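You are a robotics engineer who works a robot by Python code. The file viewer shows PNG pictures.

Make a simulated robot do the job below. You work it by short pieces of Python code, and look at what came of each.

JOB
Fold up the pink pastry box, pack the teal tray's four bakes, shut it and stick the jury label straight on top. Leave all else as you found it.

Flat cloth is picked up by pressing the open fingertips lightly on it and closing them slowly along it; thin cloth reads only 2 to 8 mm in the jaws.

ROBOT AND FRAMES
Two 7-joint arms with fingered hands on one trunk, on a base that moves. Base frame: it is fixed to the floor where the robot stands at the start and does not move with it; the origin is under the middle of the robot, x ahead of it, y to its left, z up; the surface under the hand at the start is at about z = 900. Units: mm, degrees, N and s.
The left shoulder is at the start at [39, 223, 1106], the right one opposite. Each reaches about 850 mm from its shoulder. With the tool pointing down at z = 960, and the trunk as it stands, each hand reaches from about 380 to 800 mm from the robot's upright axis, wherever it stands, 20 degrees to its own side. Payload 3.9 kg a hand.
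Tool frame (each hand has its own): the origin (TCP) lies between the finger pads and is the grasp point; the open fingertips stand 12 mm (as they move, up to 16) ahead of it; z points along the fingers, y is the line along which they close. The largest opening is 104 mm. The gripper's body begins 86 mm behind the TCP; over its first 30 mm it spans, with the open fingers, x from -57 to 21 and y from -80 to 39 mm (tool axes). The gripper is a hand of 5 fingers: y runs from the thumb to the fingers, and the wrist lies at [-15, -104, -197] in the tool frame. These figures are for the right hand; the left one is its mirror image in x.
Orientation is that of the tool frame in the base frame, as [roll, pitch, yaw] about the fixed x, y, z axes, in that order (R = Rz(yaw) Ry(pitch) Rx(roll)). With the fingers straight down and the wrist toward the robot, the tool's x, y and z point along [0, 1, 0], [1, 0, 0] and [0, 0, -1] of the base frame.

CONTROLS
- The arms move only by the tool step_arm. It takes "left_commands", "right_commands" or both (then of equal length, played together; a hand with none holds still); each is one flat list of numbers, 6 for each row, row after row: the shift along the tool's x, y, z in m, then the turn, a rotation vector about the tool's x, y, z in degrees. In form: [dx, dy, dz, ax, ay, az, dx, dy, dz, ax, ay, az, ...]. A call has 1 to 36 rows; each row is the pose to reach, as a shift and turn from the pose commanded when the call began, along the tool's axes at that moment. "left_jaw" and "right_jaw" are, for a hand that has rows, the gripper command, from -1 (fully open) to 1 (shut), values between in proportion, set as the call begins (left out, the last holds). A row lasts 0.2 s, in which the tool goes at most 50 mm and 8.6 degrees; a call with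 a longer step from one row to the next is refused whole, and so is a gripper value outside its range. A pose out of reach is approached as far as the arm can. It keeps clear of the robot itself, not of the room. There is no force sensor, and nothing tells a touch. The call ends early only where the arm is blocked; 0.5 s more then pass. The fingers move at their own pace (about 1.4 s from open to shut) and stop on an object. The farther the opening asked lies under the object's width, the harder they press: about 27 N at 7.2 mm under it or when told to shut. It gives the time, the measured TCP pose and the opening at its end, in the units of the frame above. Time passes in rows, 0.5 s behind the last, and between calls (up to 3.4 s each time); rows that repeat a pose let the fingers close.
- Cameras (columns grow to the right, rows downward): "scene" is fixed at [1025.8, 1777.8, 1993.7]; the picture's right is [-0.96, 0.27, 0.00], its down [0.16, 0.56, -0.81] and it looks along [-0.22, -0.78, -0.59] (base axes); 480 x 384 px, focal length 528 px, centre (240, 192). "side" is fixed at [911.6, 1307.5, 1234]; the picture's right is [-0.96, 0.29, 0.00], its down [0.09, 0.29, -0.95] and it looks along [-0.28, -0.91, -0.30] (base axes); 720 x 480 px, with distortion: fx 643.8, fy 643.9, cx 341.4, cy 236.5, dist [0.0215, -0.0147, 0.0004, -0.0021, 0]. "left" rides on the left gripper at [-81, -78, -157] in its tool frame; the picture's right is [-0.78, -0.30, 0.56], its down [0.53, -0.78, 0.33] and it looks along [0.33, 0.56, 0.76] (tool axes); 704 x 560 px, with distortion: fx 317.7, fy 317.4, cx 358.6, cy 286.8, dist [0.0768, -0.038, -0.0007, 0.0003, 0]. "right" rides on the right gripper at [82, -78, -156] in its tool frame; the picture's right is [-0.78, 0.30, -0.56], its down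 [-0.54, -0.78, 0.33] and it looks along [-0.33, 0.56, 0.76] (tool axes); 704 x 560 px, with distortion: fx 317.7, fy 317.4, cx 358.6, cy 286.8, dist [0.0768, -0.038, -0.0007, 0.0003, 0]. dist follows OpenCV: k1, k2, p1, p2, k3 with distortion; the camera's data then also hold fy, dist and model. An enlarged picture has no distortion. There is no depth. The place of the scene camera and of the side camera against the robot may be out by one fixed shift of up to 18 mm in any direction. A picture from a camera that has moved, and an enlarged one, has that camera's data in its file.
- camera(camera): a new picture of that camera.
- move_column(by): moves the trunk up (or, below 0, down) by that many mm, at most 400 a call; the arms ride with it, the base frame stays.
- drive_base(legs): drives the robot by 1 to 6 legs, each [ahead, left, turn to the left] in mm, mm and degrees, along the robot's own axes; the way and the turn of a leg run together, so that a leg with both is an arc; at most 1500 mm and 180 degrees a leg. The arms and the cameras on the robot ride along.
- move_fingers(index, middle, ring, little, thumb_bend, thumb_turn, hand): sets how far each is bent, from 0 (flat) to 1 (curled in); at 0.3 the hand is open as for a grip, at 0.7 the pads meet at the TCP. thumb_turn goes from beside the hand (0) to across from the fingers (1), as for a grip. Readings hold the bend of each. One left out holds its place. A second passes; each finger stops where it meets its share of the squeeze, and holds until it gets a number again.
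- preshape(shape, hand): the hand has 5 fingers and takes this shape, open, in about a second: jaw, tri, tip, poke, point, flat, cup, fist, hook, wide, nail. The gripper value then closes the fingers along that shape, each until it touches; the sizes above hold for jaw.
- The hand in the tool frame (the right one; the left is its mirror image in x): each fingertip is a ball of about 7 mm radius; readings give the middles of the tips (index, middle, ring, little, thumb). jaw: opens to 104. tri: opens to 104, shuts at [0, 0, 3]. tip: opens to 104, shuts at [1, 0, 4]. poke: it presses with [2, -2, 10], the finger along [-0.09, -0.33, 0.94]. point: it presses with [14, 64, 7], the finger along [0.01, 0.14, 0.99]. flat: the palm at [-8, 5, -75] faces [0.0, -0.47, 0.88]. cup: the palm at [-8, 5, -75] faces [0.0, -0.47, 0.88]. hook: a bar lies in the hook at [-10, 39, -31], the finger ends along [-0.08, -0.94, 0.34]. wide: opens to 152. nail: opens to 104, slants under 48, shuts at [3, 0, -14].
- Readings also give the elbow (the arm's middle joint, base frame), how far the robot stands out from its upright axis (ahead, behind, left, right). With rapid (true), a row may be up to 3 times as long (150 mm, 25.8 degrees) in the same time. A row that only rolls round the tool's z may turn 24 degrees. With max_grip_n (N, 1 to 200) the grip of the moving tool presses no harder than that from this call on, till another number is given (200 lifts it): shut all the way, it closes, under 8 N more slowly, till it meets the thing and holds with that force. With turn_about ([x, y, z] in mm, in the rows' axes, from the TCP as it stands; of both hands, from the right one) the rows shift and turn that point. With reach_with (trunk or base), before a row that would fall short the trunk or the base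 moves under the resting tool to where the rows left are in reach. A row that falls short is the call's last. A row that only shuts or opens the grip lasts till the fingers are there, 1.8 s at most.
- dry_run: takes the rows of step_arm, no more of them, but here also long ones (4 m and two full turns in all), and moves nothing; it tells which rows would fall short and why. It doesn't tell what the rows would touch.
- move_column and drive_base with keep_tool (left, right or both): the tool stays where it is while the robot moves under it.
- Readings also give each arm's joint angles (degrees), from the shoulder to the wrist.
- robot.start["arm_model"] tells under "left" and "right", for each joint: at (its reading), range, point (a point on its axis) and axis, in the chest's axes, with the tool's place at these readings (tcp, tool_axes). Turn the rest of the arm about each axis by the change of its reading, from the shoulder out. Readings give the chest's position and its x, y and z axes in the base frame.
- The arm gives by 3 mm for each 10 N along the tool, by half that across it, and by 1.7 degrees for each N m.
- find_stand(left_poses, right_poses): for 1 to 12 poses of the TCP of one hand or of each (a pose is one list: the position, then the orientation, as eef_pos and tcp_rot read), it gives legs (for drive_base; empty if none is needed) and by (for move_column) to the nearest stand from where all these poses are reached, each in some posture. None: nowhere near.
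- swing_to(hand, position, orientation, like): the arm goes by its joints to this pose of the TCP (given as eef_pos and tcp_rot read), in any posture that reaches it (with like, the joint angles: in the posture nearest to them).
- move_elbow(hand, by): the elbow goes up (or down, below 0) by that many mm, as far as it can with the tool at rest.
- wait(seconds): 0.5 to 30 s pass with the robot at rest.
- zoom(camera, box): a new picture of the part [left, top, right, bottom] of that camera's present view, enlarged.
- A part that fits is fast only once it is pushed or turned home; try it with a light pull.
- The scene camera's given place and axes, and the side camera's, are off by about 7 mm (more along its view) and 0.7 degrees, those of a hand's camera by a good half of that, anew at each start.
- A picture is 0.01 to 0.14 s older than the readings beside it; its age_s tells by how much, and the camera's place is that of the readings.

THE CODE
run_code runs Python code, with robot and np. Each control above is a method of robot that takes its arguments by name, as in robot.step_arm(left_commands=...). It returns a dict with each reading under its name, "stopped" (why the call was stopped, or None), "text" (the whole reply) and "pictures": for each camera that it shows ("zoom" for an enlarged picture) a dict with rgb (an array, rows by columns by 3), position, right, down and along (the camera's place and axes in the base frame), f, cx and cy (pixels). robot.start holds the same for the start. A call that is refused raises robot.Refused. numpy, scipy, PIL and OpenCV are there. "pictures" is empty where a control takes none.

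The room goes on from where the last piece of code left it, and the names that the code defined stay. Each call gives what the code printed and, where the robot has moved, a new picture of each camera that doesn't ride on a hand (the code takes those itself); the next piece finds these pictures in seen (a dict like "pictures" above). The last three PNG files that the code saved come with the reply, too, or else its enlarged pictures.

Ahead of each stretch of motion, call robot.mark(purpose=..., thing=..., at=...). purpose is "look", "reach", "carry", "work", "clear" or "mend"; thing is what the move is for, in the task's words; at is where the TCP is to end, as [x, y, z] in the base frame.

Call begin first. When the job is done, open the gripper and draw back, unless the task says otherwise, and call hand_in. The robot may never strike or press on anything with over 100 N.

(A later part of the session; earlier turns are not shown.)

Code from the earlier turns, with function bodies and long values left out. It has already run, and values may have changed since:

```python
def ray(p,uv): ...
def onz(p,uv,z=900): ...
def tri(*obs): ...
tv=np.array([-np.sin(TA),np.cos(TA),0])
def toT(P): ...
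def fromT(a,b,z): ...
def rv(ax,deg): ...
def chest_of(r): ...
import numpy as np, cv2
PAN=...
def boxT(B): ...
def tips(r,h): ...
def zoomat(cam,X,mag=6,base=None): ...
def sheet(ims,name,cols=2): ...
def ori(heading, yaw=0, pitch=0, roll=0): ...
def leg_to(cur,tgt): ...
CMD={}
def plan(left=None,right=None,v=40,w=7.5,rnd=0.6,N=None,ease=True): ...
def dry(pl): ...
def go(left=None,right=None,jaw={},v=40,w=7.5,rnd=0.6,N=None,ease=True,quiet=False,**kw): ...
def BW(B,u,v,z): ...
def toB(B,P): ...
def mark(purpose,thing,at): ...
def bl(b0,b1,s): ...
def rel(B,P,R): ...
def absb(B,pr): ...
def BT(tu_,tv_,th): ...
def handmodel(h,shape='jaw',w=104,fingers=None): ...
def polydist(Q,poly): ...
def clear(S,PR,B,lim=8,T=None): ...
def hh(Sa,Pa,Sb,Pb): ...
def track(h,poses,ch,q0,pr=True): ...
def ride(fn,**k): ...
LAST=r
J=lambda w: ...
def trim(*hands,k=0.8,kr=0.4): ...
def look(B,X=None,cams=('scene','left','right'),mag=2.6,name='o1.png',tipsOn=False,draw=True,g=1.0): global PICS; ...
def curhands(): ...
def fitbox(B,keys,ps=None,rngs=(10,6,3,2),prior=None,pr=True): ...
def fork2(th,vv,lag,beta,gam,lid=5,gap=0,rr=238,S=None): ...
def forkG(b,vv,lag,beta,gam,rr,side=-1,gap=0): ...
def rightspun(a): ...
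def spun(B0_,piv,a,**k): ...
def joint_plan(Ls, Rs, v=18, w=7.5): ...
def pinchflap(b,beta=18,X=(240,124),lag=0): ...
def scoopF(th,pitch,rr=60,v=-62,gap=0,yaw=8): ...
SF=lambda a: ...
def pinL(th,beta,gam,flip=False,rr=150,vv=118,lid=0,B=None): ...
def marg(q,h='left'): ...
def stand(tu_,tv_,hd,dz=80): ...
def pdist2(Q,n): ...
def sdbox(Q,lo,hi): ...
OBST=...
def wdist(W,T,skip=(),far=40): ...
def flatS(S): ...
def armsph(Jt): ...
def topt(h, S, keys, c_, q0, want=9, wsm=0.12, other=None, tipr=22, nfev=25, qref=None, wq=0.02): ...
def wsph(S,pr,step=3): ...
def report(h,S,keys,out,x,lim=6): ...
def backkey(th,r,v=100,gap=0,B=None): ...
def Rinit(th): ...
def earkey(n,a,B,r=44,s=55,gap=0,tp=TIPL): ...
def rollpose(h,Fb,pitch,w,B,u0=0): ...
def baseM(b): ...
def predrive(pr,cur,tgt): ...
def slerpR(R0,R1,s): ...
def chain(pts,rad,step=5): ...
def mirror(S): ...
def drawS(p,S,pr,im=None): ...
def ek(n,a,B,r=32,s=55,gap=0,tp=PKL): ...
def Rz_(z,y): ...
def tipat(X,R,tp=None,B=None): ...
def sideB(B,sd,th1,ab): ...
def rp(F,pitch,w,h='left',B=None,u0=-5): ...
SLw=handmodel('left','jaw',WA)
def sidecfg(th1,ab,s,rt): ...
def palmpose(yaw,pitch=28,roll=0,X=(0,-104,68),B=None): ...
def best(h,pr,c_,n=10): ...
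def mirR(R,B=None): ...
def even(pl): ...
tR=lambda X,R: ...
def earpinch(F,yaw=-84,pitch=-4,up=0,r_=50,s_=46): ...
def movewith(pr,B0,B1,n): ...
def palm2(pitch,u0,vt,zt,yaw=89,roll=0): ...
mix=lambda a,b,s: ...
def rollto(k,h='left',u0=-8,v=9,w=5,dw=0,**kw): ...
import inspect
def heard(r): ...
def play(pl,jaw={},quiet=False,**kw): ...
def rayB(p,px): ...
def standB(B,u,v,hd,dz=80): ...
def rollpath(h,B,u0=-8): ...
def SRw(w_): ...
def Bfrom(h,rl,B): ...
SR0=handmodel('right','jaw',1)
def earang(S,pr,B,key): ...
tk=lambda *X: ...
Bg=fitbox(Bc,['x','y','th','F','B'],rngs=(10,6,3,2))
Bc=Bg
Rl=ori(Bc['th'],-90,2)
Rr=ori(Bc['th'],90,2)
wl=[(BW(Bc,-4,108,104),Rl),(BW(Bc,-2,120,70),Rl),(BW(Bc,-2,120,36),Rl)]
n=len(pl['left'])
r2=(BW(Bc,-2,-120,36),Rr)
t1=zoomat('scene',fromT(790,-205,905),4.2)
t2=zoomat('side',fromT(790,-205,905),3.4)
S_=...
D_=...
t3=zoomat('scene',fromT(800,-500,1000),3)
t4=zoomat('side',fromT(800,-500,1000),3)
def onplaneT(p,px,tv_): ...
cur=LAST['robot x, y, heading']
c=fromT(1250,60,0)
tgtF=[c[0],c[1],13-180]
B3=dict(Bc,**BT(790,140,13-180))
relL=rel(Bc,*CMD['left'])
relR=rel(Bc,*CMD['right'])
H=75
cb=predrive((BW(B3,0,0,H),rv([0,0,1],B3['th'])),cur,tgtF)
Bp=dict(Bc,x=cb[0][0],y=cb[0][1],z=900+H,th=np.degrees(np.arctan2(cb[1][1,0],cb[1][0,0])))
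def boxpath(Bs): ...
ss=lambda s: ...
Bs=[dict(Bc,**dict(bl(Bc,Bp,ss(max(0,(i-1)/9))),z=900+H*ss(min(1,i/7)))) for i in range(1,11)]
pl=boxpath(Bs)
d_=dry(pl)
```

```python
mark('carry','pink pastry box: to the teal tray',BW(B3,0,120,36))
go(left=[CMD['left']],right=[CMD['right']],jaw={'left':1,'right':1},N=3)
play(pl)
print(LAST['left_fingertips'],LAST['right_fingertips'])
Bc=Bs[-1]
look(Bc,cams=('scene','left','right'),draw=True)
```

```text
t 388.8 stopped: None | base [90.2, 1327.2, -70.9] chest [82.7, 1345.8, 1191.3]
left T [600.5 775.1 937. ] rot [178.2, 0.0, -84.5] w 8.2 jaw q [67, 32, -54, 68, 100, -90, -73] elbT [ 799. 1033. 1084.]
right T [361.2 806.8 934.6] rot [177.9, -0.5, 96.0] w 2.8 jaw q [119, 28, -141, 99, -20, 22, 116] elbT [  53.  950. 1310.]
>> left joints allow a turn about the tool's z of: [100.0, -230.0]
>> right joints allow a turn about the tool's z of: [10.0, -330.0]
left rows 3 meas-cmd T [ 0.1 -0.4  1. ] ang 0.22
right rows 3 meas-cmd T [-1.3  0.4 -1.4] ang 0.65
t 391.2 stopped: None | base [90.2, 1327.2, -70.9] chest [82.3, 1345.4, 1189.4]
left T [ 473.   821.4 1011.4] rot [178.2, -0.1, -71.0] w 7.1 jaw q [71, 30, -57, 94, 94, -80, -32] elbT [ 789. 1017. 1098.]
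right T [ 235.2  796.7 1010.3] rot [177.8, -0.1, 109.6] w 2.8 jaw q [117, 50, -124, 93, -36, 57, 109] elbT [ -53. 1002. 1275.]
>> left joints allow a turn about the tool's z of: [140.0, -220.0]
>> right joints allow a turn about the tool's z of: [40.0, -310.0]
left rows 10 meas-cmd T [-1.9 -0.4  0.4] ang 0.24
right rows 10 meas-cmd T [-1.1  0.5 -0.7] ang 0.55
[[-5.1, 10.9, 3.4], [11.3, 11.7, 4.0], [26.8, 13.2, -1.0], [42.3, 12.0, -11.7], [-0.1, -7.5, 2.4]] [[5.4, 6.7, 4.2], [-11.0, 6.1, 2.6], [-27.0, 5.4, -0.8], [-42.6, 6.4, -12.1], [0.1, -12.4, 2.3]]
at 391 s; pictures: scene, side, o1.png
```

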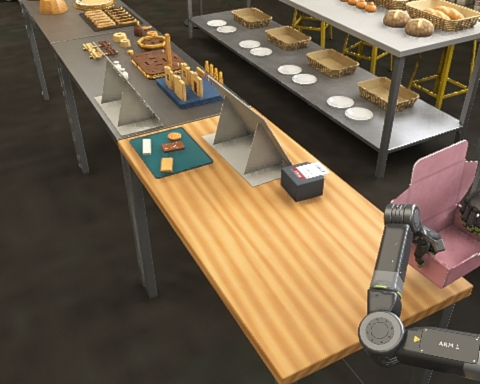

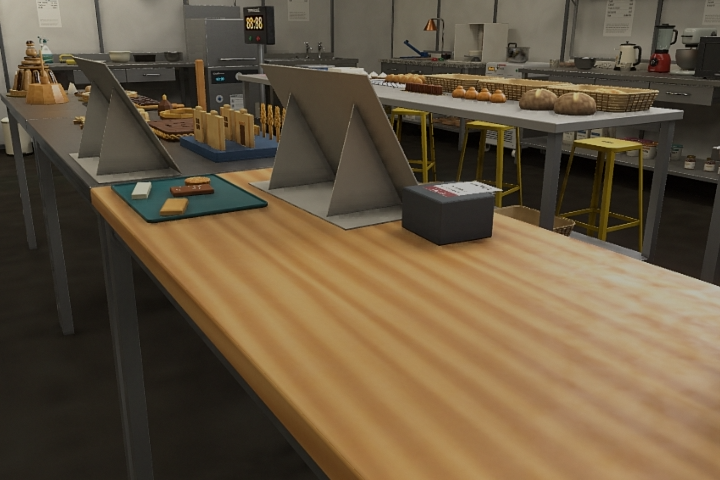

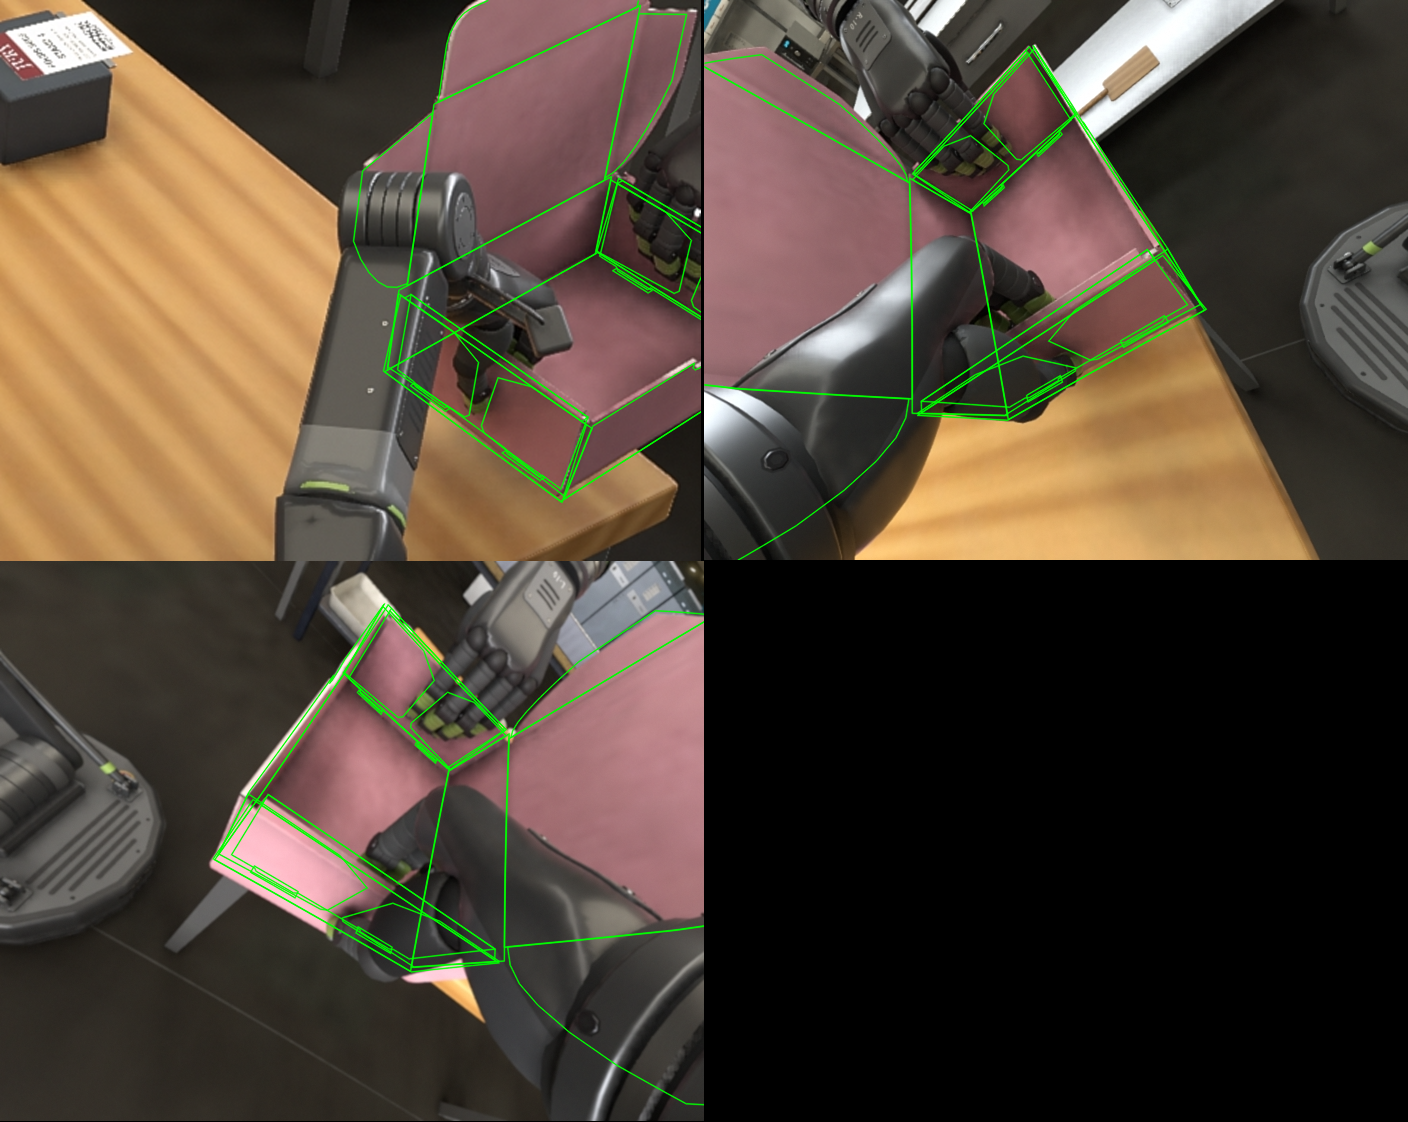

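```python
p=PICS['right']
feet=[toT(onz(p,px,0)).round() for px in ((278,58),(298,78),(172,390))]; print(feet)
cur=LAST['robot x, y, heading']; c=fromT(1350,850,0); t1_=[c[0],c[1],13-180]
leg=leg_to(cur,t1_); print(leg)
if min(f[0] for f in feet[:2])>1900:
    r=ride(robot.drive_base,legs=[leg])
    print(toT(list(r['robot x, y, heading'][:2])+[0]))
    Bc=Bfrom('left',relL,Bc)
    look(Bc,cams=('scene','left','right'),draw=True)
```

```text
[array([2038., 1529.,    0.]), array([2041., 1388.,    0.]), array([329., 837.,  -0.])]
[-371.6607338667801, 1126.8378574585515, -96.1]
t 397.4 stopped: None | base [1132.7, 1116.4, -168.1] chest [1149.7, 1121.8, 1188.5]
left T [ 893.   801.8 1011.3] rot [178.1, -0.1, -168.0] w 7.0 jaw q [71, 30, -57, 94, 94, -80, -32] elbT [1054.  465. 1095.]
right T [ 898.9 1042.2 1009.4] rot [178.0, -0.2, 12.9] w 2.7 jaw q [117, 50, -124, 93, -36, 57, 109] elbT [1140. 1306. 1277.]
>> cut short: leg 1
[1354.8  833.     0. ]
at 397 s; pictures: scene, side, o1.png
```

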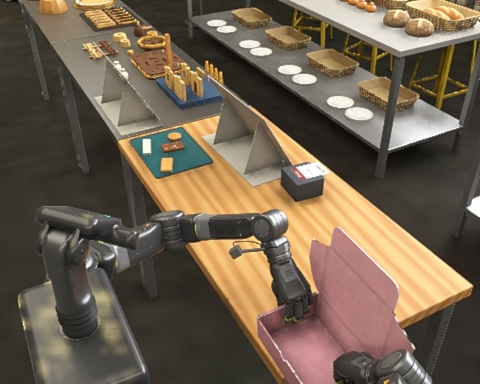

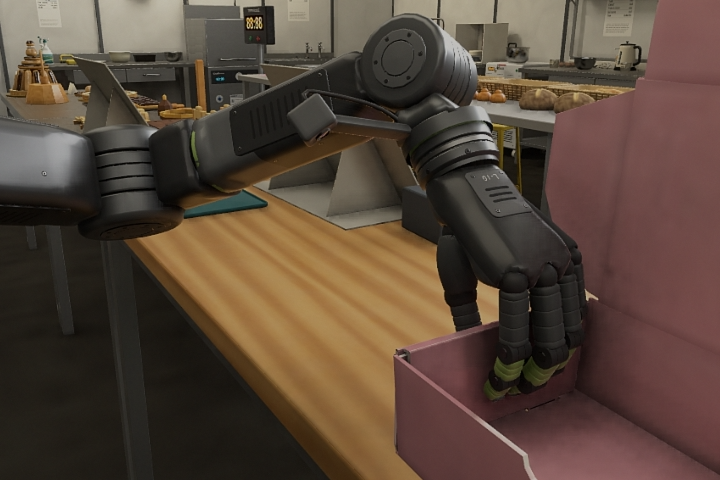

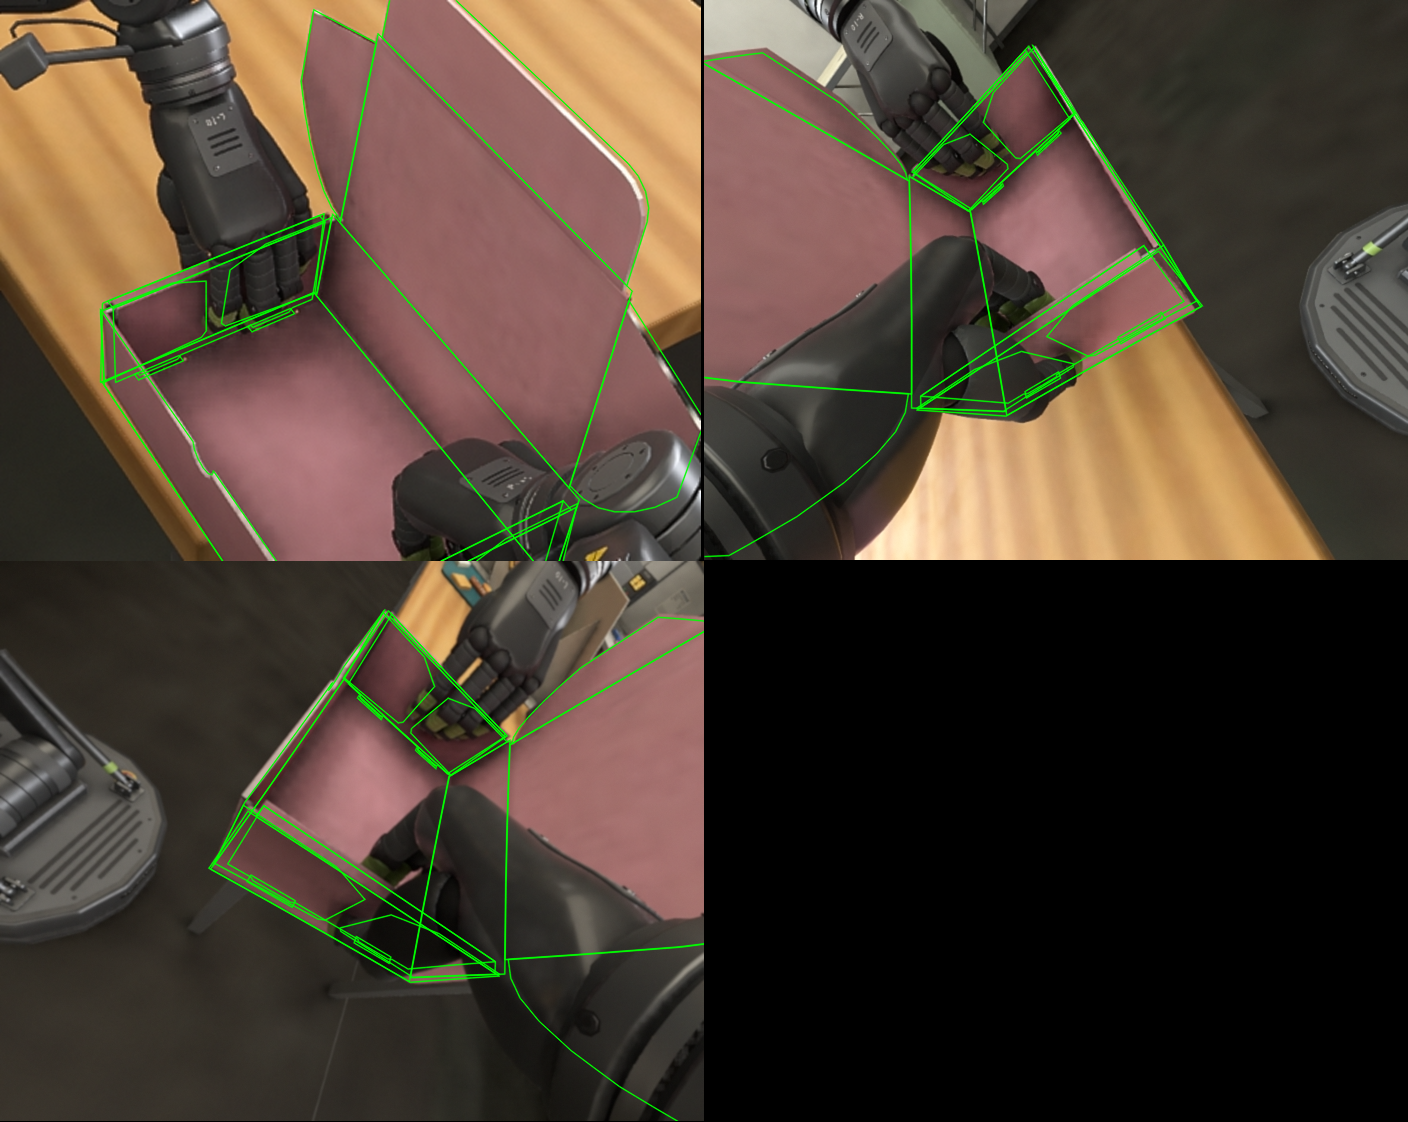

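```python
cur=LAST['robot x, y, heading']; c=fromT(1250,80,0); t2_=[c[0],c[1],13-180]
leg=leg_to(cur,t2_); print(leg)
r=ride(robot.drive_base,legs=[leg])
print(toT(list(r['robot x, y, heading'][:2])+[0]))
Bc=Bfrom('left',relL,Bc); print(toT([Bc['x'],Bc['y'],0]),Bc['th']-13)
look(Bc,cams=('scene','side','left','right'),draw=False)
Bg=fitbox(Bc,['x','y','z','th','rx','ry'],rngs=(10,6,3,2))
look(Bg,cams=('scene','side','left','right'),draw=True)
```

```text
[97.57297625918338, 753.9676019008509, 1.0999999999999943]
t 402.4 stopped: None | base [1203.4, 334.7, -167.1] chest [1222.0, 342.1, 1189.6]
left T [ 789.3   18.3 1010.9] rot [177.9, 0.0, -167.3] w 6.9 jaw q [71, 30, -57, 94, 94, -80, -33] elbT [ 950. -313. 1098.]
right T [ 789.6  259.6 1009.5] rot [178.0, -0.2, 13.4] w 2.0 jaw q [117, 50, -125, 93, -36, 57, 109] elbT [1026.  523. 1275.]
[1247.8   55.4    0. ]
[787.9 138.3   0. ] -180.30000000000004
{'x': 733.6, 'y': 314.6, 'z': 976.0, 'th': -167.8, 'rx': 0.7, 'ry': -0.6} T [785.6 141.5] med 0.81 {'F': 38, 'lid': 3, 'tuck': 31, 'FeL': 14, 'IL': 25, 'lfL': 51, 'BeR': 11, 'OR': 47, 'lfR': 45, 'B': 1, 'OL': 25, 'FeR': 14, 'IR': 21, 'base': 11, 'BeL': 3}
at 402 s; pictures: scene, side, o1.png
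```

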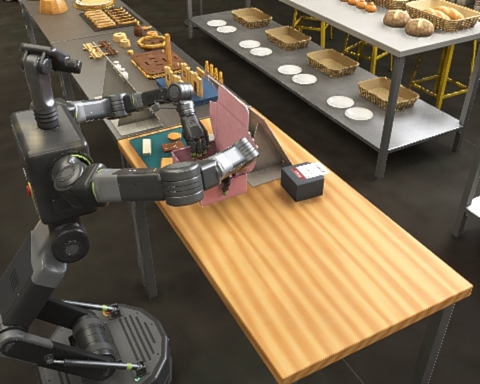

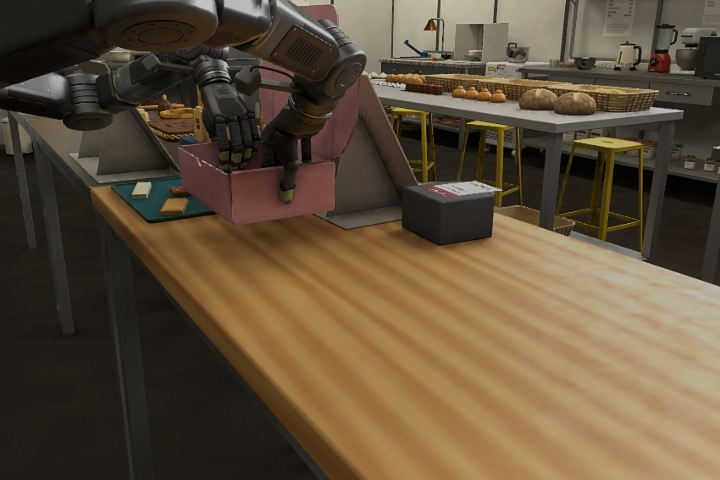

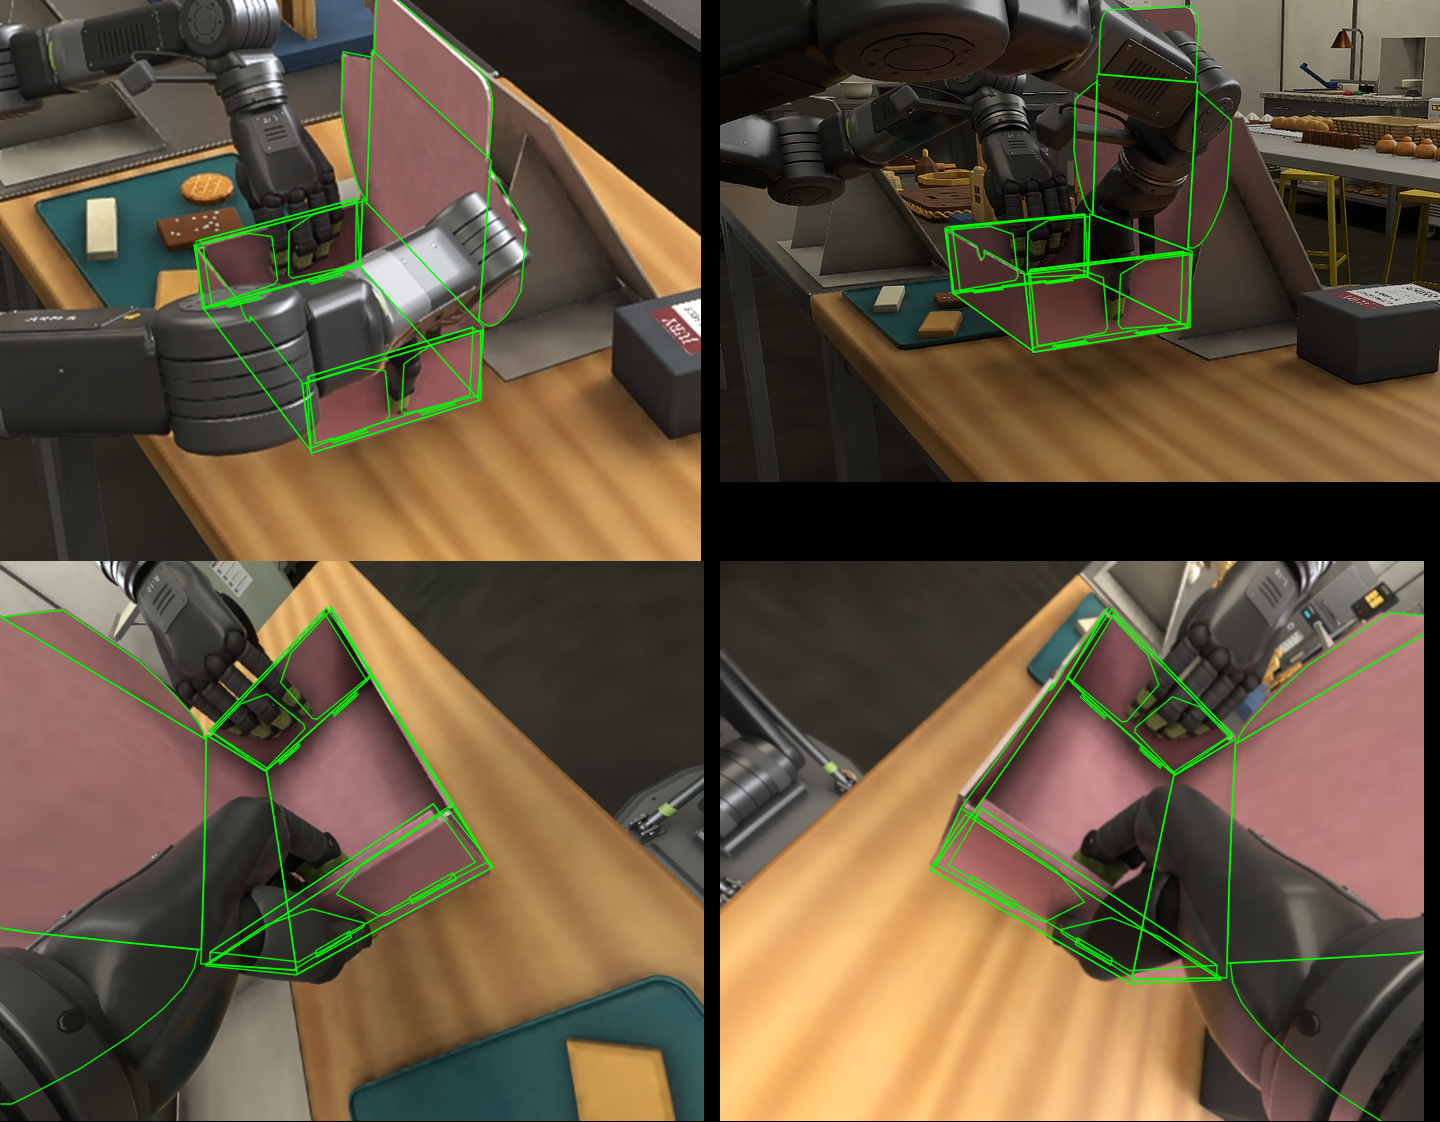

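```python
Bair=Bg
B4=dict(Bc,**BT(818,122,13-180)); B4.update(rx=0,ry=0,B=85.5,F=86,lid=0)
SL0=handmodel('left','jaw',1)
def contact(S,pr,B,key,amax=178):
    A=flatS(S); W=A[:,:3]@pr[1].T+pr[0]
    for a_ in np.arange(amax,-30,-1.):
        Rp,t=boxT(dict(B,**{key:a_}))[key]; L=(W-t)@Rp; dd=np.hypot(polydist(L[:,:2],PAN[key][3]),L[:,2])-A[:,3]-1.15
        i=np.argmin(dd)
        if dd[i]<0: return a_+1,'s %.0f d %.0f'%(L[i,0]-153.2,abs(L[i,1])-111.5),'w %.0f'%L[i,2]
    return None
c_=chest_of(LAST)
def flapkeys(h,B):
    sg=1 if h=='left' else -1
    K=[(122,205,140,58),(112,170,140,58),(88,168,140,58),(62,156,142,56),(42,138,144,52),(30,118,146,48),(24,95,148,45),(26,72,150,42),(30,62,150,42)]
    return [(BW(B,u,sg*v,z),ori(B['th'],-90*sg,p)) for u,v,z,p in K]
FK=flapkeys('right',B4)
for pr in FK: print(toB(B4,pr[0]),contact(SR0,pr,B4,'lfR'),{k:v_ for k,v_ in clear(SR0,pr,B4,12).items() if not k.endswith('lfR')})
track('right',FK,c_,[70,50,-95,60,10,70,60]);
FL=flapkeys('left',B4)
track('left',FL,c_,[45,35,-40,60,120,-85,-80]);
```

```text
[ 122. -205.  140.] None {}
[ 112. -170.  140.] (np.float64(-4.0), 's 82 d 64', 'w -9') {}
[  88. -168.  140.] (np.float64(20.0), 's 69 d 49', 'w -8') {}
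[  62. -156.  142.] (np.float64(54.0), 's 68 d 50', 'w -8') {}
[  42. -138.  144.] (np.float64(81.0), 's 68 d 57', 'w -8') {}
[  30. -118.  146.] (np.float64(109.0), 's 71 d 32', 'w -8') {'little/lid': 10.9}
[ 24. -95. 148.] (np.float64(141.0), 's 82 d 29', 'w -8') {}
[ 26. -72. 150.] (np.float64(161.0), 's 84 d 46', 'w -8') {}
[ 30. -62. 150.] (np.float64(169.0), 's 84 d 53', 'w -8') {'little/lid': 9.9, 'palm/lid': 11.3}
[79, 37, -95, 25, 9, 103, 77] err 0.0 margin 12 elb [ 964.  467. 1128.] wr [ 681.  550. 1056.]
[80, 43, -95, 43, 8, 91, 75] err 0.0 margin 24 elb [ 983.  494. 1135.] wr [ 691.  515. 1056.]
[80, 49, -95, 55, 8, 86, 73] err 0.0 margin 29 elb [1006.  520. 1139.] wr [ 715.  513. 1056.]
[81, 55, -96, 67, 6, 79, 73] err 0.1 margin 36 elb [1030.  541. 1149.] wr [ 741.  500. 1066.]
[84, 59, -98, 77, 3, 72, 75] err 0.0 margin 43 elb [1045.  554. 1160.] wr [ 761.  480. 1083.]
[87, 60, -99, 84, -1, 65, 78] err 0.0 margin 48 elb [1050.  558. 1170.] wr [ 773.  456. 1100.]
[90, 59, -100, 89, -3, 60, 81] err 0.0 margin 47 elb [1047.  557. 1177.] wr [ 779.  430. 1114.]
[92, 57, -101, 91, -6, 56, 84] err 0.0 margin 46 elb [1036.  549. 1184.] wr [ 777.  404. 1127.]
[92, 56, -101, 90, -6, 55, 84] err 0.0 margin 46 elb [1030.  544. 1184.] wr [ 773.  394. 1127.]
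[55, 28, -28, 54, 134, -86, -82] err 0.0 margin 29 elb [ 983. -309. 1028.] wr [ 681. -306. 1056.]
[52, 27, -29, 61, 133, -80, -80] err 0.0 margin 31 elb [ 989. -304. 1014.] wr [ 691. -271. 1056.]
[47, 30, -28, 70, 134, -77, -77] err 0.0 margin 30 elb [1009. -318. 1001.] wr [ 715. -269. 1056.]
[44, 33, -28, 79, 132, -72, -74] err 0.0 margin 32 elb [1026. -332.  994.] wr [ 741. -256. 1066.]
[43, 35, -30, 87, 129, -68, -69] err 0.0 margin 35 elb [1032. -341.  996.] wr [ 761. -236. 1083.]
[45, 36, -33, 92, 125, -64, -64] err 0.0 margin 39 elb [1028. -344. 1003.] wr [ 773. -213. 1100.]
[47, 35, -37, 95, 121, -61, -59] err 0.0 margin 43 elb [1019. -340. 1009.] wr [ 779. -186. 1114.]
[51, 33, -40, 95, 117, -60, -54] err 0.0 margin 47 elb [1003. -329. 1018.] wr [ 777. -160. 1127.]
[52, 31, -41, 94, 116, -59, -54] err 0.0 margin 48 elb [ 998. -322. 1018.] wr [ 773. -150. 1127.]
at 402 s; pictures: none, as the robot has not moved
```

```python
Bc=Bair; relL=rel(Bc,*CMD['left']); relR=rel(Bc,*CMD['right'])
print(relL[0],relR[0],Bc['z'])
B4=dict(Bc,**BT(820,135,13-180)); B4['z']=900.0
Bs=[dict(Bc,**dict(bl(Bc,B4,ss(min(1,i/5))),z=Bc['z']+(899.5-Bc['z'])*ss(i/8))) for i in range(1,9)]
for b in Bs: b['rx']=0; b['ry']=0
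B0_=dict(Bc,rx=0,ry=0); relL=rel(B0_,*CMD['left']); relR=rel(B0_,*CMD['right'])
pl=boxpath(Bs); print(np.linalg.norm(pl['left'][0][0]-CMD['left'][0])); d_=dry(pl)
if 'every row' in d_['text']:
    mark('carry','pink pastry box: set it down beside the teal tray',pl['left'][-1][0])
    play(pl)
    Bc=dict(B4,rx=0,ry=0)
    look(Bc,cams=('scene','side','left','right'),draw=False)
    Bg=fitbox(Bc,['x','y','z','th','rx','ry'],rngs=(10,6,3,2))
    Bg=fitbox(Bc,['x','y','th','B','F'],rngs=(10,6,3,2))
    look(Bg,cams=('scene','side','left','right'),draw=True)
```

```text
[ -5.6 125.1  34.5] [  -1.8 -117.1   34.2] 976.0050588640048
5.044781594646393
DRY every row is in reach
left fingertips at the last pose, as now bent (base frame): [[803.0, 208.0, 930.0], [787.0, 205.0, 930.0], [771.0, 202.0, 935.0], [757.0, 197.0, 947.0], [803.0, 189.0, 932.0]]
right fingertips at the last pose, as now bent (base frame): [[754.0, 427.0, 929.0], [737.0, 423.0, 929.0], [719.0, 418.0, 933.0], [705.0, 416.0, 945.0], [742.0, 443.0, 931.0]]
t 404.4 stopped: None | base [1203.4, 334.7, -167.1] chest [1221.8, 342.4, 1190.2]
left T [823.5  13.  935.6] rot [178.1, -0.1, -166.5] w 6.9 jaw q [61, 35, -59, 102, 88, -72, -32] elbT [ 981. -340. 1058.]
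right T [822.7 252.4 935.3] rot [178.1, -0.3, 14.1] w 2.2 jaw q [109, 53, -125, 100, -42, 48, 108] elbT [1032.  534. 1244.]
>> left joints allow a turn about the tool's z of: [150.0, -180.0]
>> right joints allow a turn about the tool's z of: [30.0, -300.0]
left rows 8 meas-cmd T [-2.1  3.   1.6] ang 0.46
right rows 8 meas-cmd T [0.9 0.3 1.6] ang 0.44
{'x': 769.5, 'y': 317.5, 'z': 902.0, 'th': -167.3, 'rx': 0.2, 'ry': 0.4} T [821.2 136.3] med 0.87 {'lid': 2, 'tuck': 40, 'FeL': 14, 'BeL': 6, 'OL': 29, 'IL': 28, 'lfL': 49, 'BeR': 12, 'OR': 59, 'lfR': 42, 'F': 30, 'B': 1, 'FeR': 14, 'IR': 18, 'base': 9}
{'x': 768.7, 'y': 316.5, 'th': -167.5, 'B': 85.8, 'F': 86.4} T [820.2 135.5] med 0.86 {'lid': 2, 'tuck': 40, 'FeL': 15, 'BeL': 9, 'OL': 29, 'IL': 27, 'lfL': 50, 'BeR': 12, 'OR': 58, 'lfR': 41, 'F': 34, 'B': 1, 'FeR': 13, 'IR': 19, 'base': 9}
at 404 s; pictures: scene, side, o1.png
```

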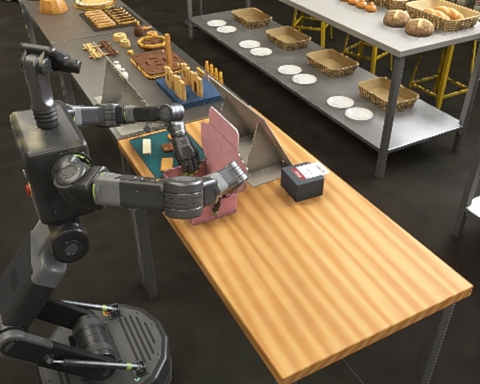

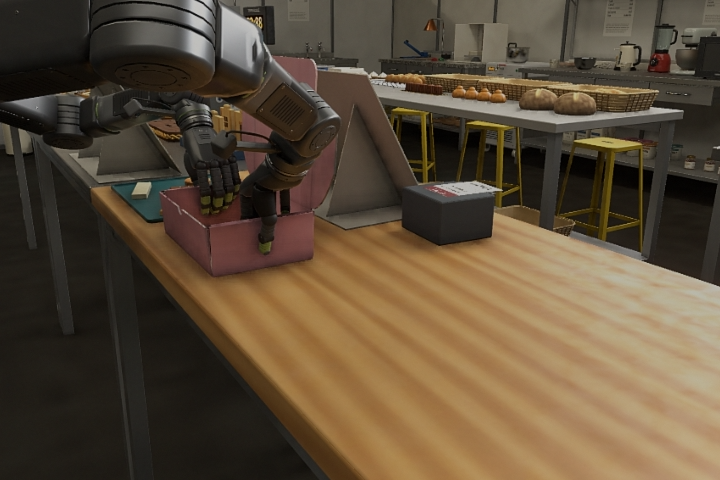

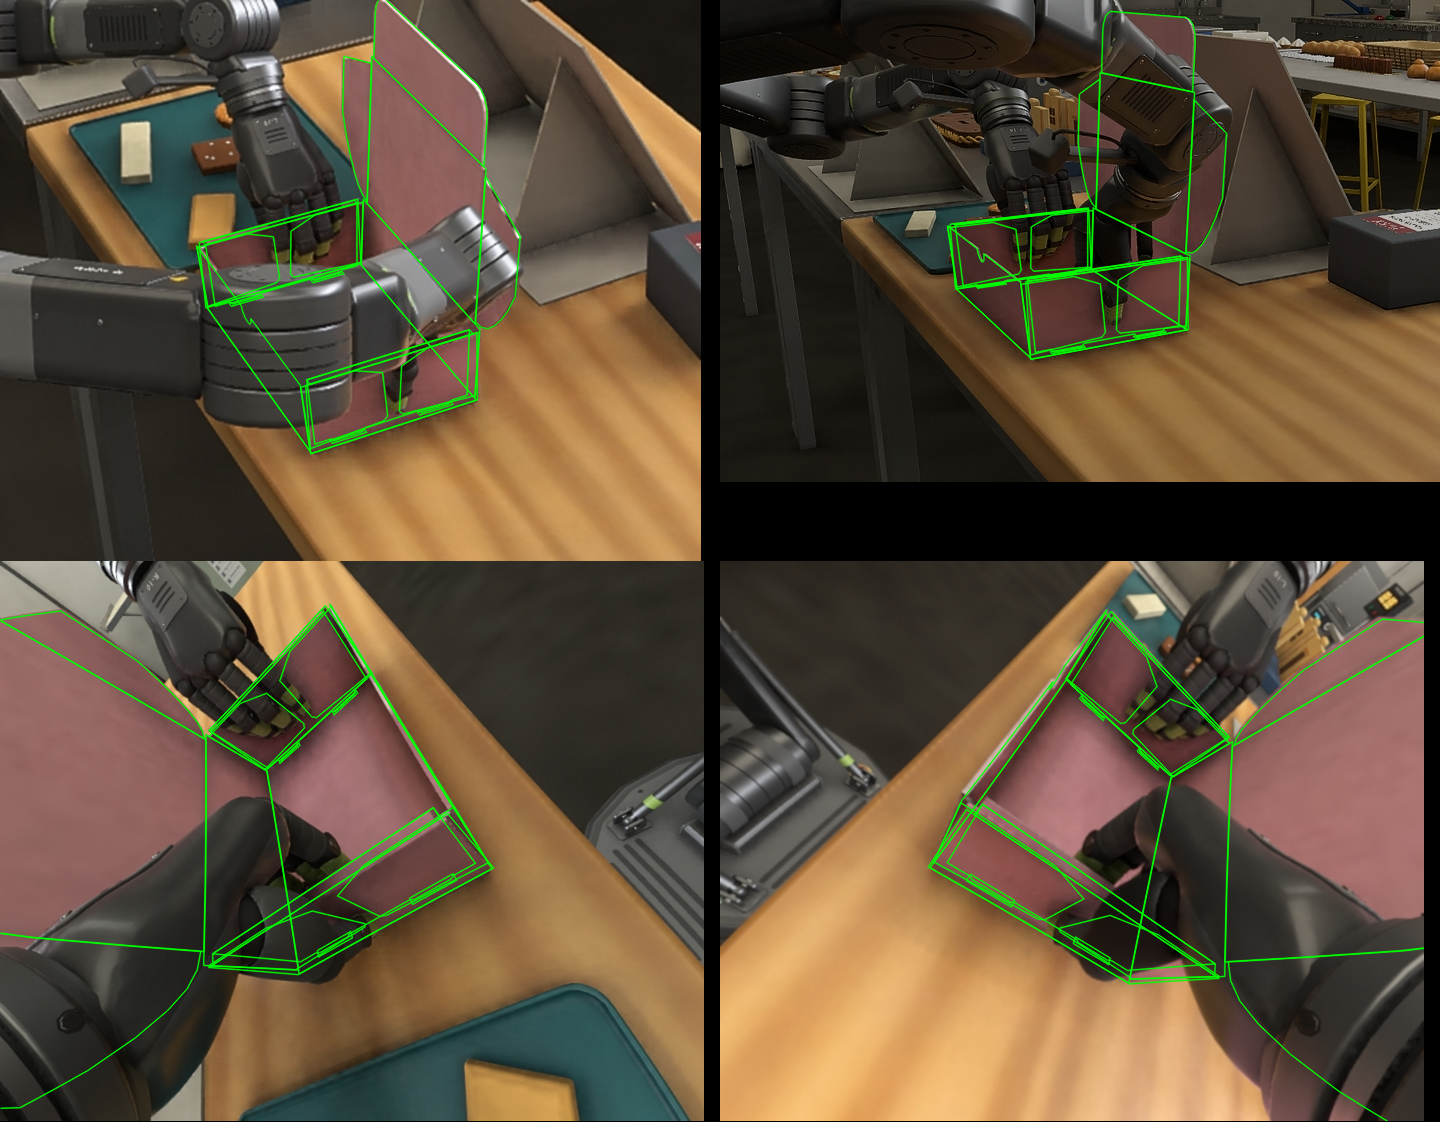

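```python
Bc=Bg
PL,RL=CMD['left']; PR,RR=CMD['right']
Rh=ori(Bc['th'],-62,0); hold=(BW(Bc,-14,24,8.5),Rh)
FK=flapkeys('right',Bc); FK[0]=(BW(Bc,116,-196,140),FK[0][1])
print([round(hh(SLw,hold,SR0,p_)[0]) for p_ in FK])
wl=[(PL+[0,0,70],RL),(BW(Bc,-14,45,104),slerpR(RL,Rh,0.75)),(BW(Bc,-14,26,60),Rh),(BW(Bc,-14,24,20),Rh),hold]
wr=[(PR+[0,0,66],RR),(BW(Bc,4,-175,122),ori(Bc['th'],90,25)),(BW(Bc,50,-215,136),ori(Bc['th'],90,48)),(BW(Bc,100,-212,140),ori(Bc['th'],90,56)),FK[0],(BW(Bc,115,-172,140),FK[1][1])]
pl=plan(left=wl,right=wr,v=26,rnd=0.4)
for h in pl: pl[h]=[CMD[h],(CMD[h][0]+[0,0,2],CMD[h][1])]+list(pl[h])
pl=even(pl); n=len(pl['left']); print(n)
SR30=handmodel('right','jaw',30)
for i in range(n): 
    a_,b_=clear(SLw,pl['left'][i],Bc,6),clear(SR30 if i<8 else SR0,pl['right'][i],Bc,9)
    if a_ or b_: print(i,a_,b_)
d_=dry(pl)
```

```text
[198, 175, 162, 144, 123, 104, 85, 69, 63]
16
0 {'little/TL': 4.6, 'little/IL': 4.6} {'thumb/OR': 6.4, 'little/TR': 6.4, 'little/IR': 6.4}
1 {'little/TL': 5.4, 'little/IL': 5.4} {'thumb/OR': 6.4, 'little/TR': 6.8, 'thumb/TR': 8.9, 'little/IR': 6.8}
2 {} {'thumb/OR': 6.4, 'little/TR': 7.4, 'thumb/TR': 8.2, 'little/IR': 7.4}
3 {} {'thumb/OR': 6.4, 'thumb/TR': 6.6}
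14 {'index/base': -2.4, 'middle/base': -1.3, 'ring/base': -0.9, 'thumb/base': -1.4, 'index/table': 0.6, 'middle/table': 1.7, 'ring/table': 2.1, 'thumb/table': 1.6} {}
15 {'index/base': -8.5, 'middle/base': -8.0, 'ring/base': -7.6, 'thumb/base': -8.0, 'index/table': -6.1, 'middle/table': -5.0, 'ring/table': -4.6, 'thumb/table': -5.0} {'index/lfR': 8.5}
DRY every row is in reach
left fingertips at the last pose, as now bent (base frame): [[783.0, 308.0, 904.0], [770.0, 298.0, 904.0], [757.0, 289.0, 909.0], [745.0, 279.0, 921.0], [790.0, 291.0, 906.0]]
right fingertips at the last pose, as now bent (base frame): [[628.0, 454.0, 1042.0], [611.0, 450.0, 1042.0], [593.0, 450.0, 1044.0], [577.0, 457.0, 1049.0], [619.0, 464.0, 1028.0]]
at 404 s; pictures: scene, side
```

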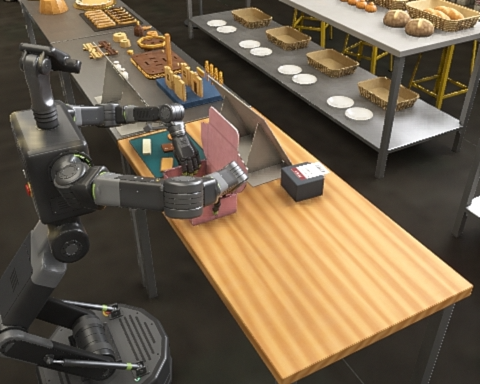

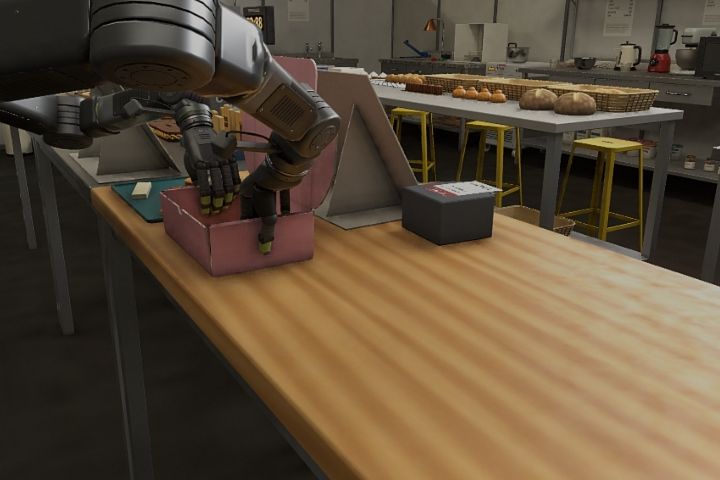

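```python
hold=(BW(Bc,-12,6,8.5),Rh)
wl=[(PL+[0,0,70],RL),(BW(Bc,-12,35,104),slerpR(RL,Rh,0.75)),(BW(Bc,-12,8,60),Rh),(BW(Bc,-12,6,20),Rh),hold]
pl=plan(left=wl,right=wr,v=26,rnd=0.4)
for h in pl: pl[h]=[CMD[h],(CMD[h][0]+[0,0,2],CMD[h][1])]+list(pl[h])
pl=even(pl); d_=dry(pl)
if 'every row' in d_['text']:
    mark('reach','pink pastry box: right lid flap',wr[-1][0])
    play({h:pl[h][:7] for h in pl},jaw={'left':J(64),'right':J(34)},quiet=True)
    play({h:pl[h][7:] for h in pl},jaw={'right':1})
    look(Bc,cams=('scene','side','left','right'),draw=False)
    Bg=fitbox(Bc,['x','y','th','B','F','lid'],rngs=(10,6,3,2))
    look(Bg,cams=('scene','side','left','right'),draw=True)
    print(toB(Bg,tips(LAST,'right')[0]))
```

```text
DRY every row is in reach
left fingertips at the last pose, as now bent (base frame): [[777.0, 326.0, 904.0], [764.0, 315.0, 904.0], [751.0, 306.0, 909.0], [740.0, 296.0, 921.0], [785.0, 308.0, 906.0]]
right fingertips at the last pose, as now bent (base frame): [[628.0, 454.0, 1042.0], [611.0, 450.0, 1042.0], [593.0, 450.0, 1044.0], [577.0, 457.0, 1049.0], [619.0, 464.0, 1028.0]]
left rows 7 meas-cmd T [-1.4  0.4 -0.8] ang 0.57
right rows 7 meas-cmd T [ 0.4  2.1 -0.6] ang 0.66
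t 410.2 stopped: None | base [1203.4, 334.7, -167.1] chest [1222.1, 343.0, 1189.3]
left T [830.8 133.8 913.7] rot [179.7, -0.3, -139.6] w 62.0 jaw q [63, 19, -71, 105, 55, -68, 16] elbT [ 946. -254. 1043.]
right T [ 709.   309.1 1038.3] rot [122.0, -0.2, 13.0] w 0.0 jaw q [82, 43, -101, 40, 12, 95, 74] elbT [ 983.  494. 1139.]
>> left joints allow a turn about the tool's z of: [170.0, -150.0]
>> right joints allow a turn about the tool's z of: [100.0, -10.0]
left rows 9 meas-cmd T [-1.4  4.4  5.2] ang 0.44
right rows 9 meas-cmd T [ 2.4  0.7 -1.7] ang 0.52
{'x': 767.7, 'y': 315.9, 'th': -167.7, 'B': 85.9, 'F': 86.1, 'lid': 0.4} T [819.1 135.1] med 0.17 {'F': 88, 'B': 4, 'lid': 3, 'tuck': 105, 'FeL': 7, 'BeL': 9, 'OL': 27, 'IL': 32, 'lfL': 27, 'BeR': 7, 'OR': 35, 'lfR': 54, 'base': 9, 'FeR': 8, 'IR': 20}
[ 106.1 -169.4  136.8]
at 414 s; pictures: scene, side, o1.png
```

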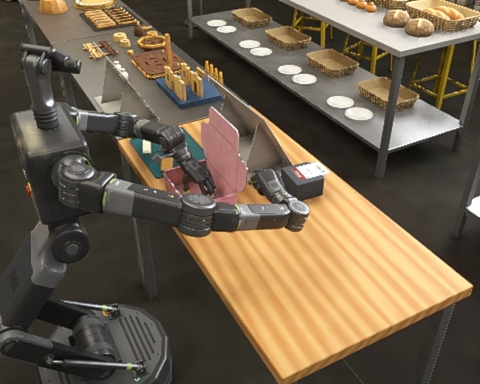

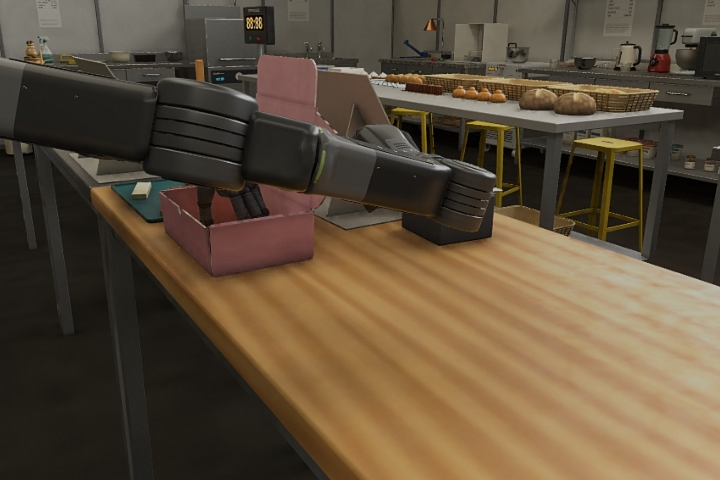

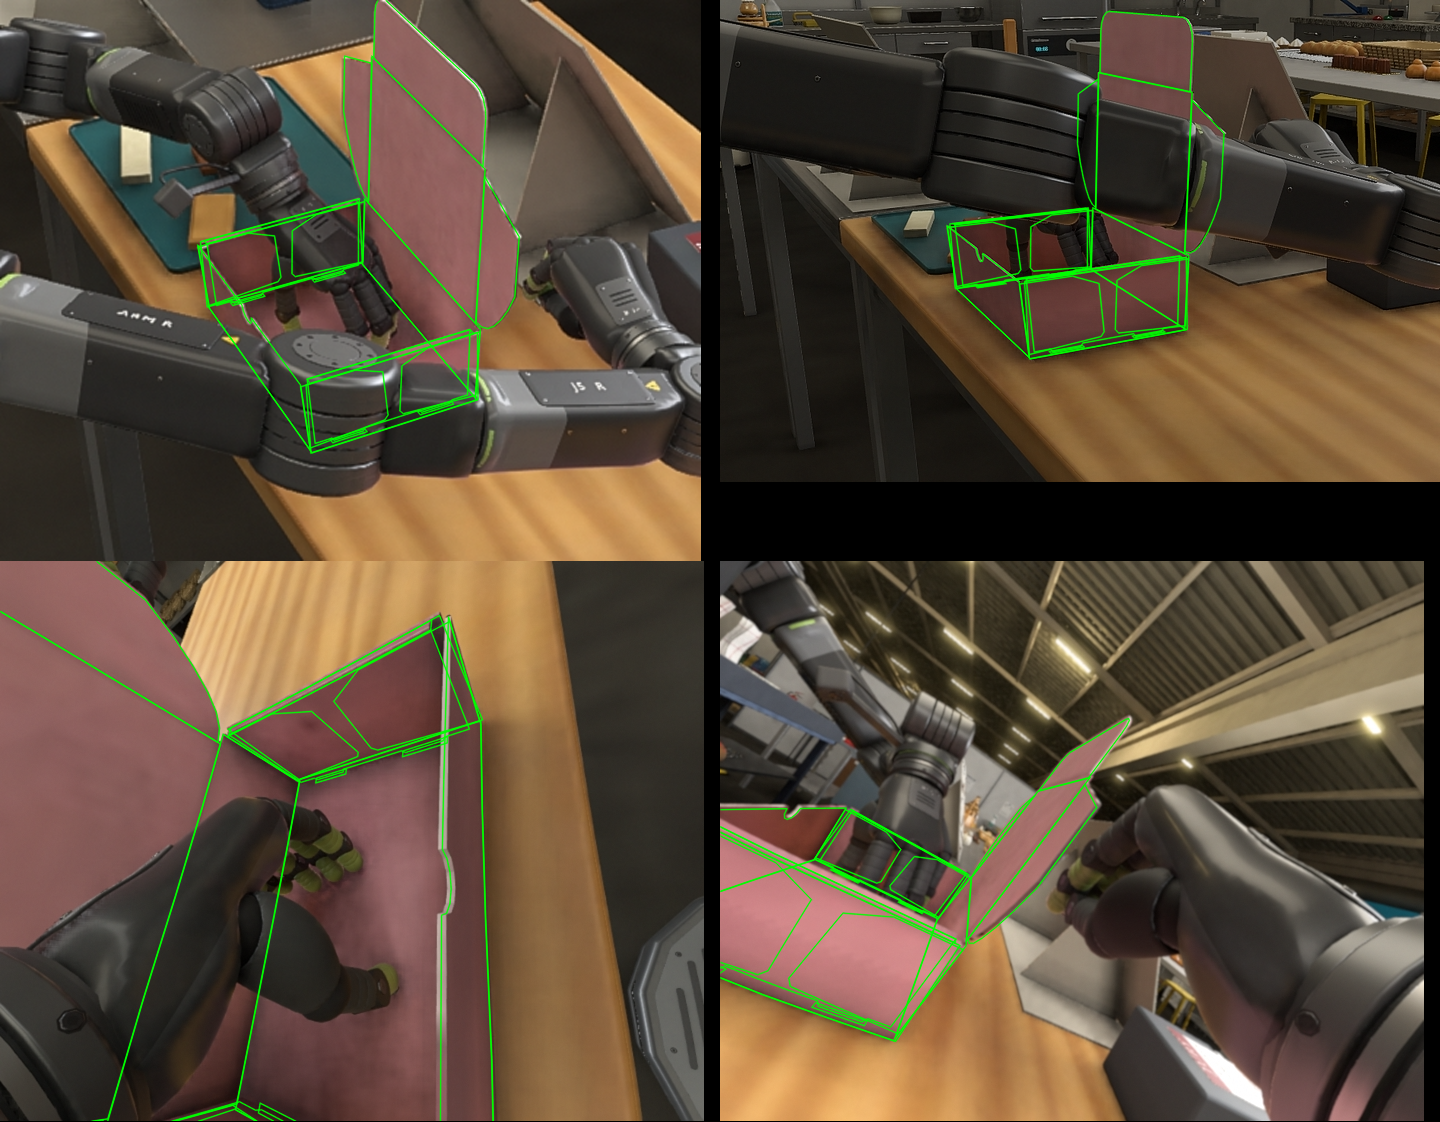

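```python
Bc=Bg
def flapkeys(h,B):
    sg=1 if h=='left' else -1
    K=[(116,196,141,58),(110,165,142,58),(88,163,142,58),(63,153,143,56),(43,136,144,52),(30,118,146,48),(24,95,148,45),(26,72,150,42),(31,61,150,42)]
    return [(BW(B,u,sg*v,z),ori(B['th'],-90*sg,p)) for u,v,z,p in K]
FK=flapkeys('right',Bc)
for pr in FK[1:5]: print(contact(SR0,pr,Bc,'lfR'))
pl=plan(right=FK[1:5],v=13,w=5); n=len(pl['right']); hd=(CMD['left'][0]+[0,0,-2],CMD['left'][1]); pl['left']=[hd]*n
mark('work','pink pastry box: fold the right lid flap in',FK[4][0])
play(pl)
Bg=dict(Bc,lfR=80)
look(Bg,cams=('scene','side','left','right'),draw=False)
Bg=fitbox(Bg,['x','y','th','B','lid','lfR'],rngs=(20,12,6,3))
look(Bg,cams=('scene','side','left','right'),draw=True)
```

```text
(np.float64(-3.0), 's 91 d 66', 'w -9')
(np.float64(21.0), 's 71 d 43', 'w -8')
(np.float64(55.0), 's 70 d 46', 'w -8')
(np.float64(82.0), 's 69 d 54', 'w -8')
t 416.1 stopped: None | base [1203.4, 334.7, -167.1] chest [1222.3, 343.3, 1189.8]
left T [830.1 134.2 915. ] rot [179.8, -0.2, -139.7] w 61.0 jaw q [63, 19, -71, 104, 56, -68, 16] elbT [ 947. -253. 1040.]
right T [ 778.8  274.  1043.5] rot [127.8, 0.0, 12.7] w 0.0 jaw q [88, 59, -105, 76, 7, 74, 72] elbT [1045.  555. 1174.]
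>> left joints allow a turn about the tool's z of: [170.0, -150.0]
>> right joints allow a turn about the tool's z of: [80.0, -270.0]
right rows 8 meas-cmd T [ 1.   2.4 -0.5] ang 0.46
left rows 8 meas-cmd T [-2.1  4.8  8.5] ang 0.36
{'x': 768.4, 'y': 315.4, 'th': -168.0, 'B': 97.5, 'lid': -8.0, 'lfR': 80.2} T [819.7 134.5] med 0.73 {'F': 105, 'B': 2, 'lid': 1, 'tuck': 4, 'FeL': 18, 'OL': 16, 'IL': 19, 'lfL': 6, 'OR': 42, 'lfR': 32, 'base': 8, 'FeR': 14, 'BeR': 11, 'IR': 11}
at 420 s; pictures: scene, side, o1.png
```

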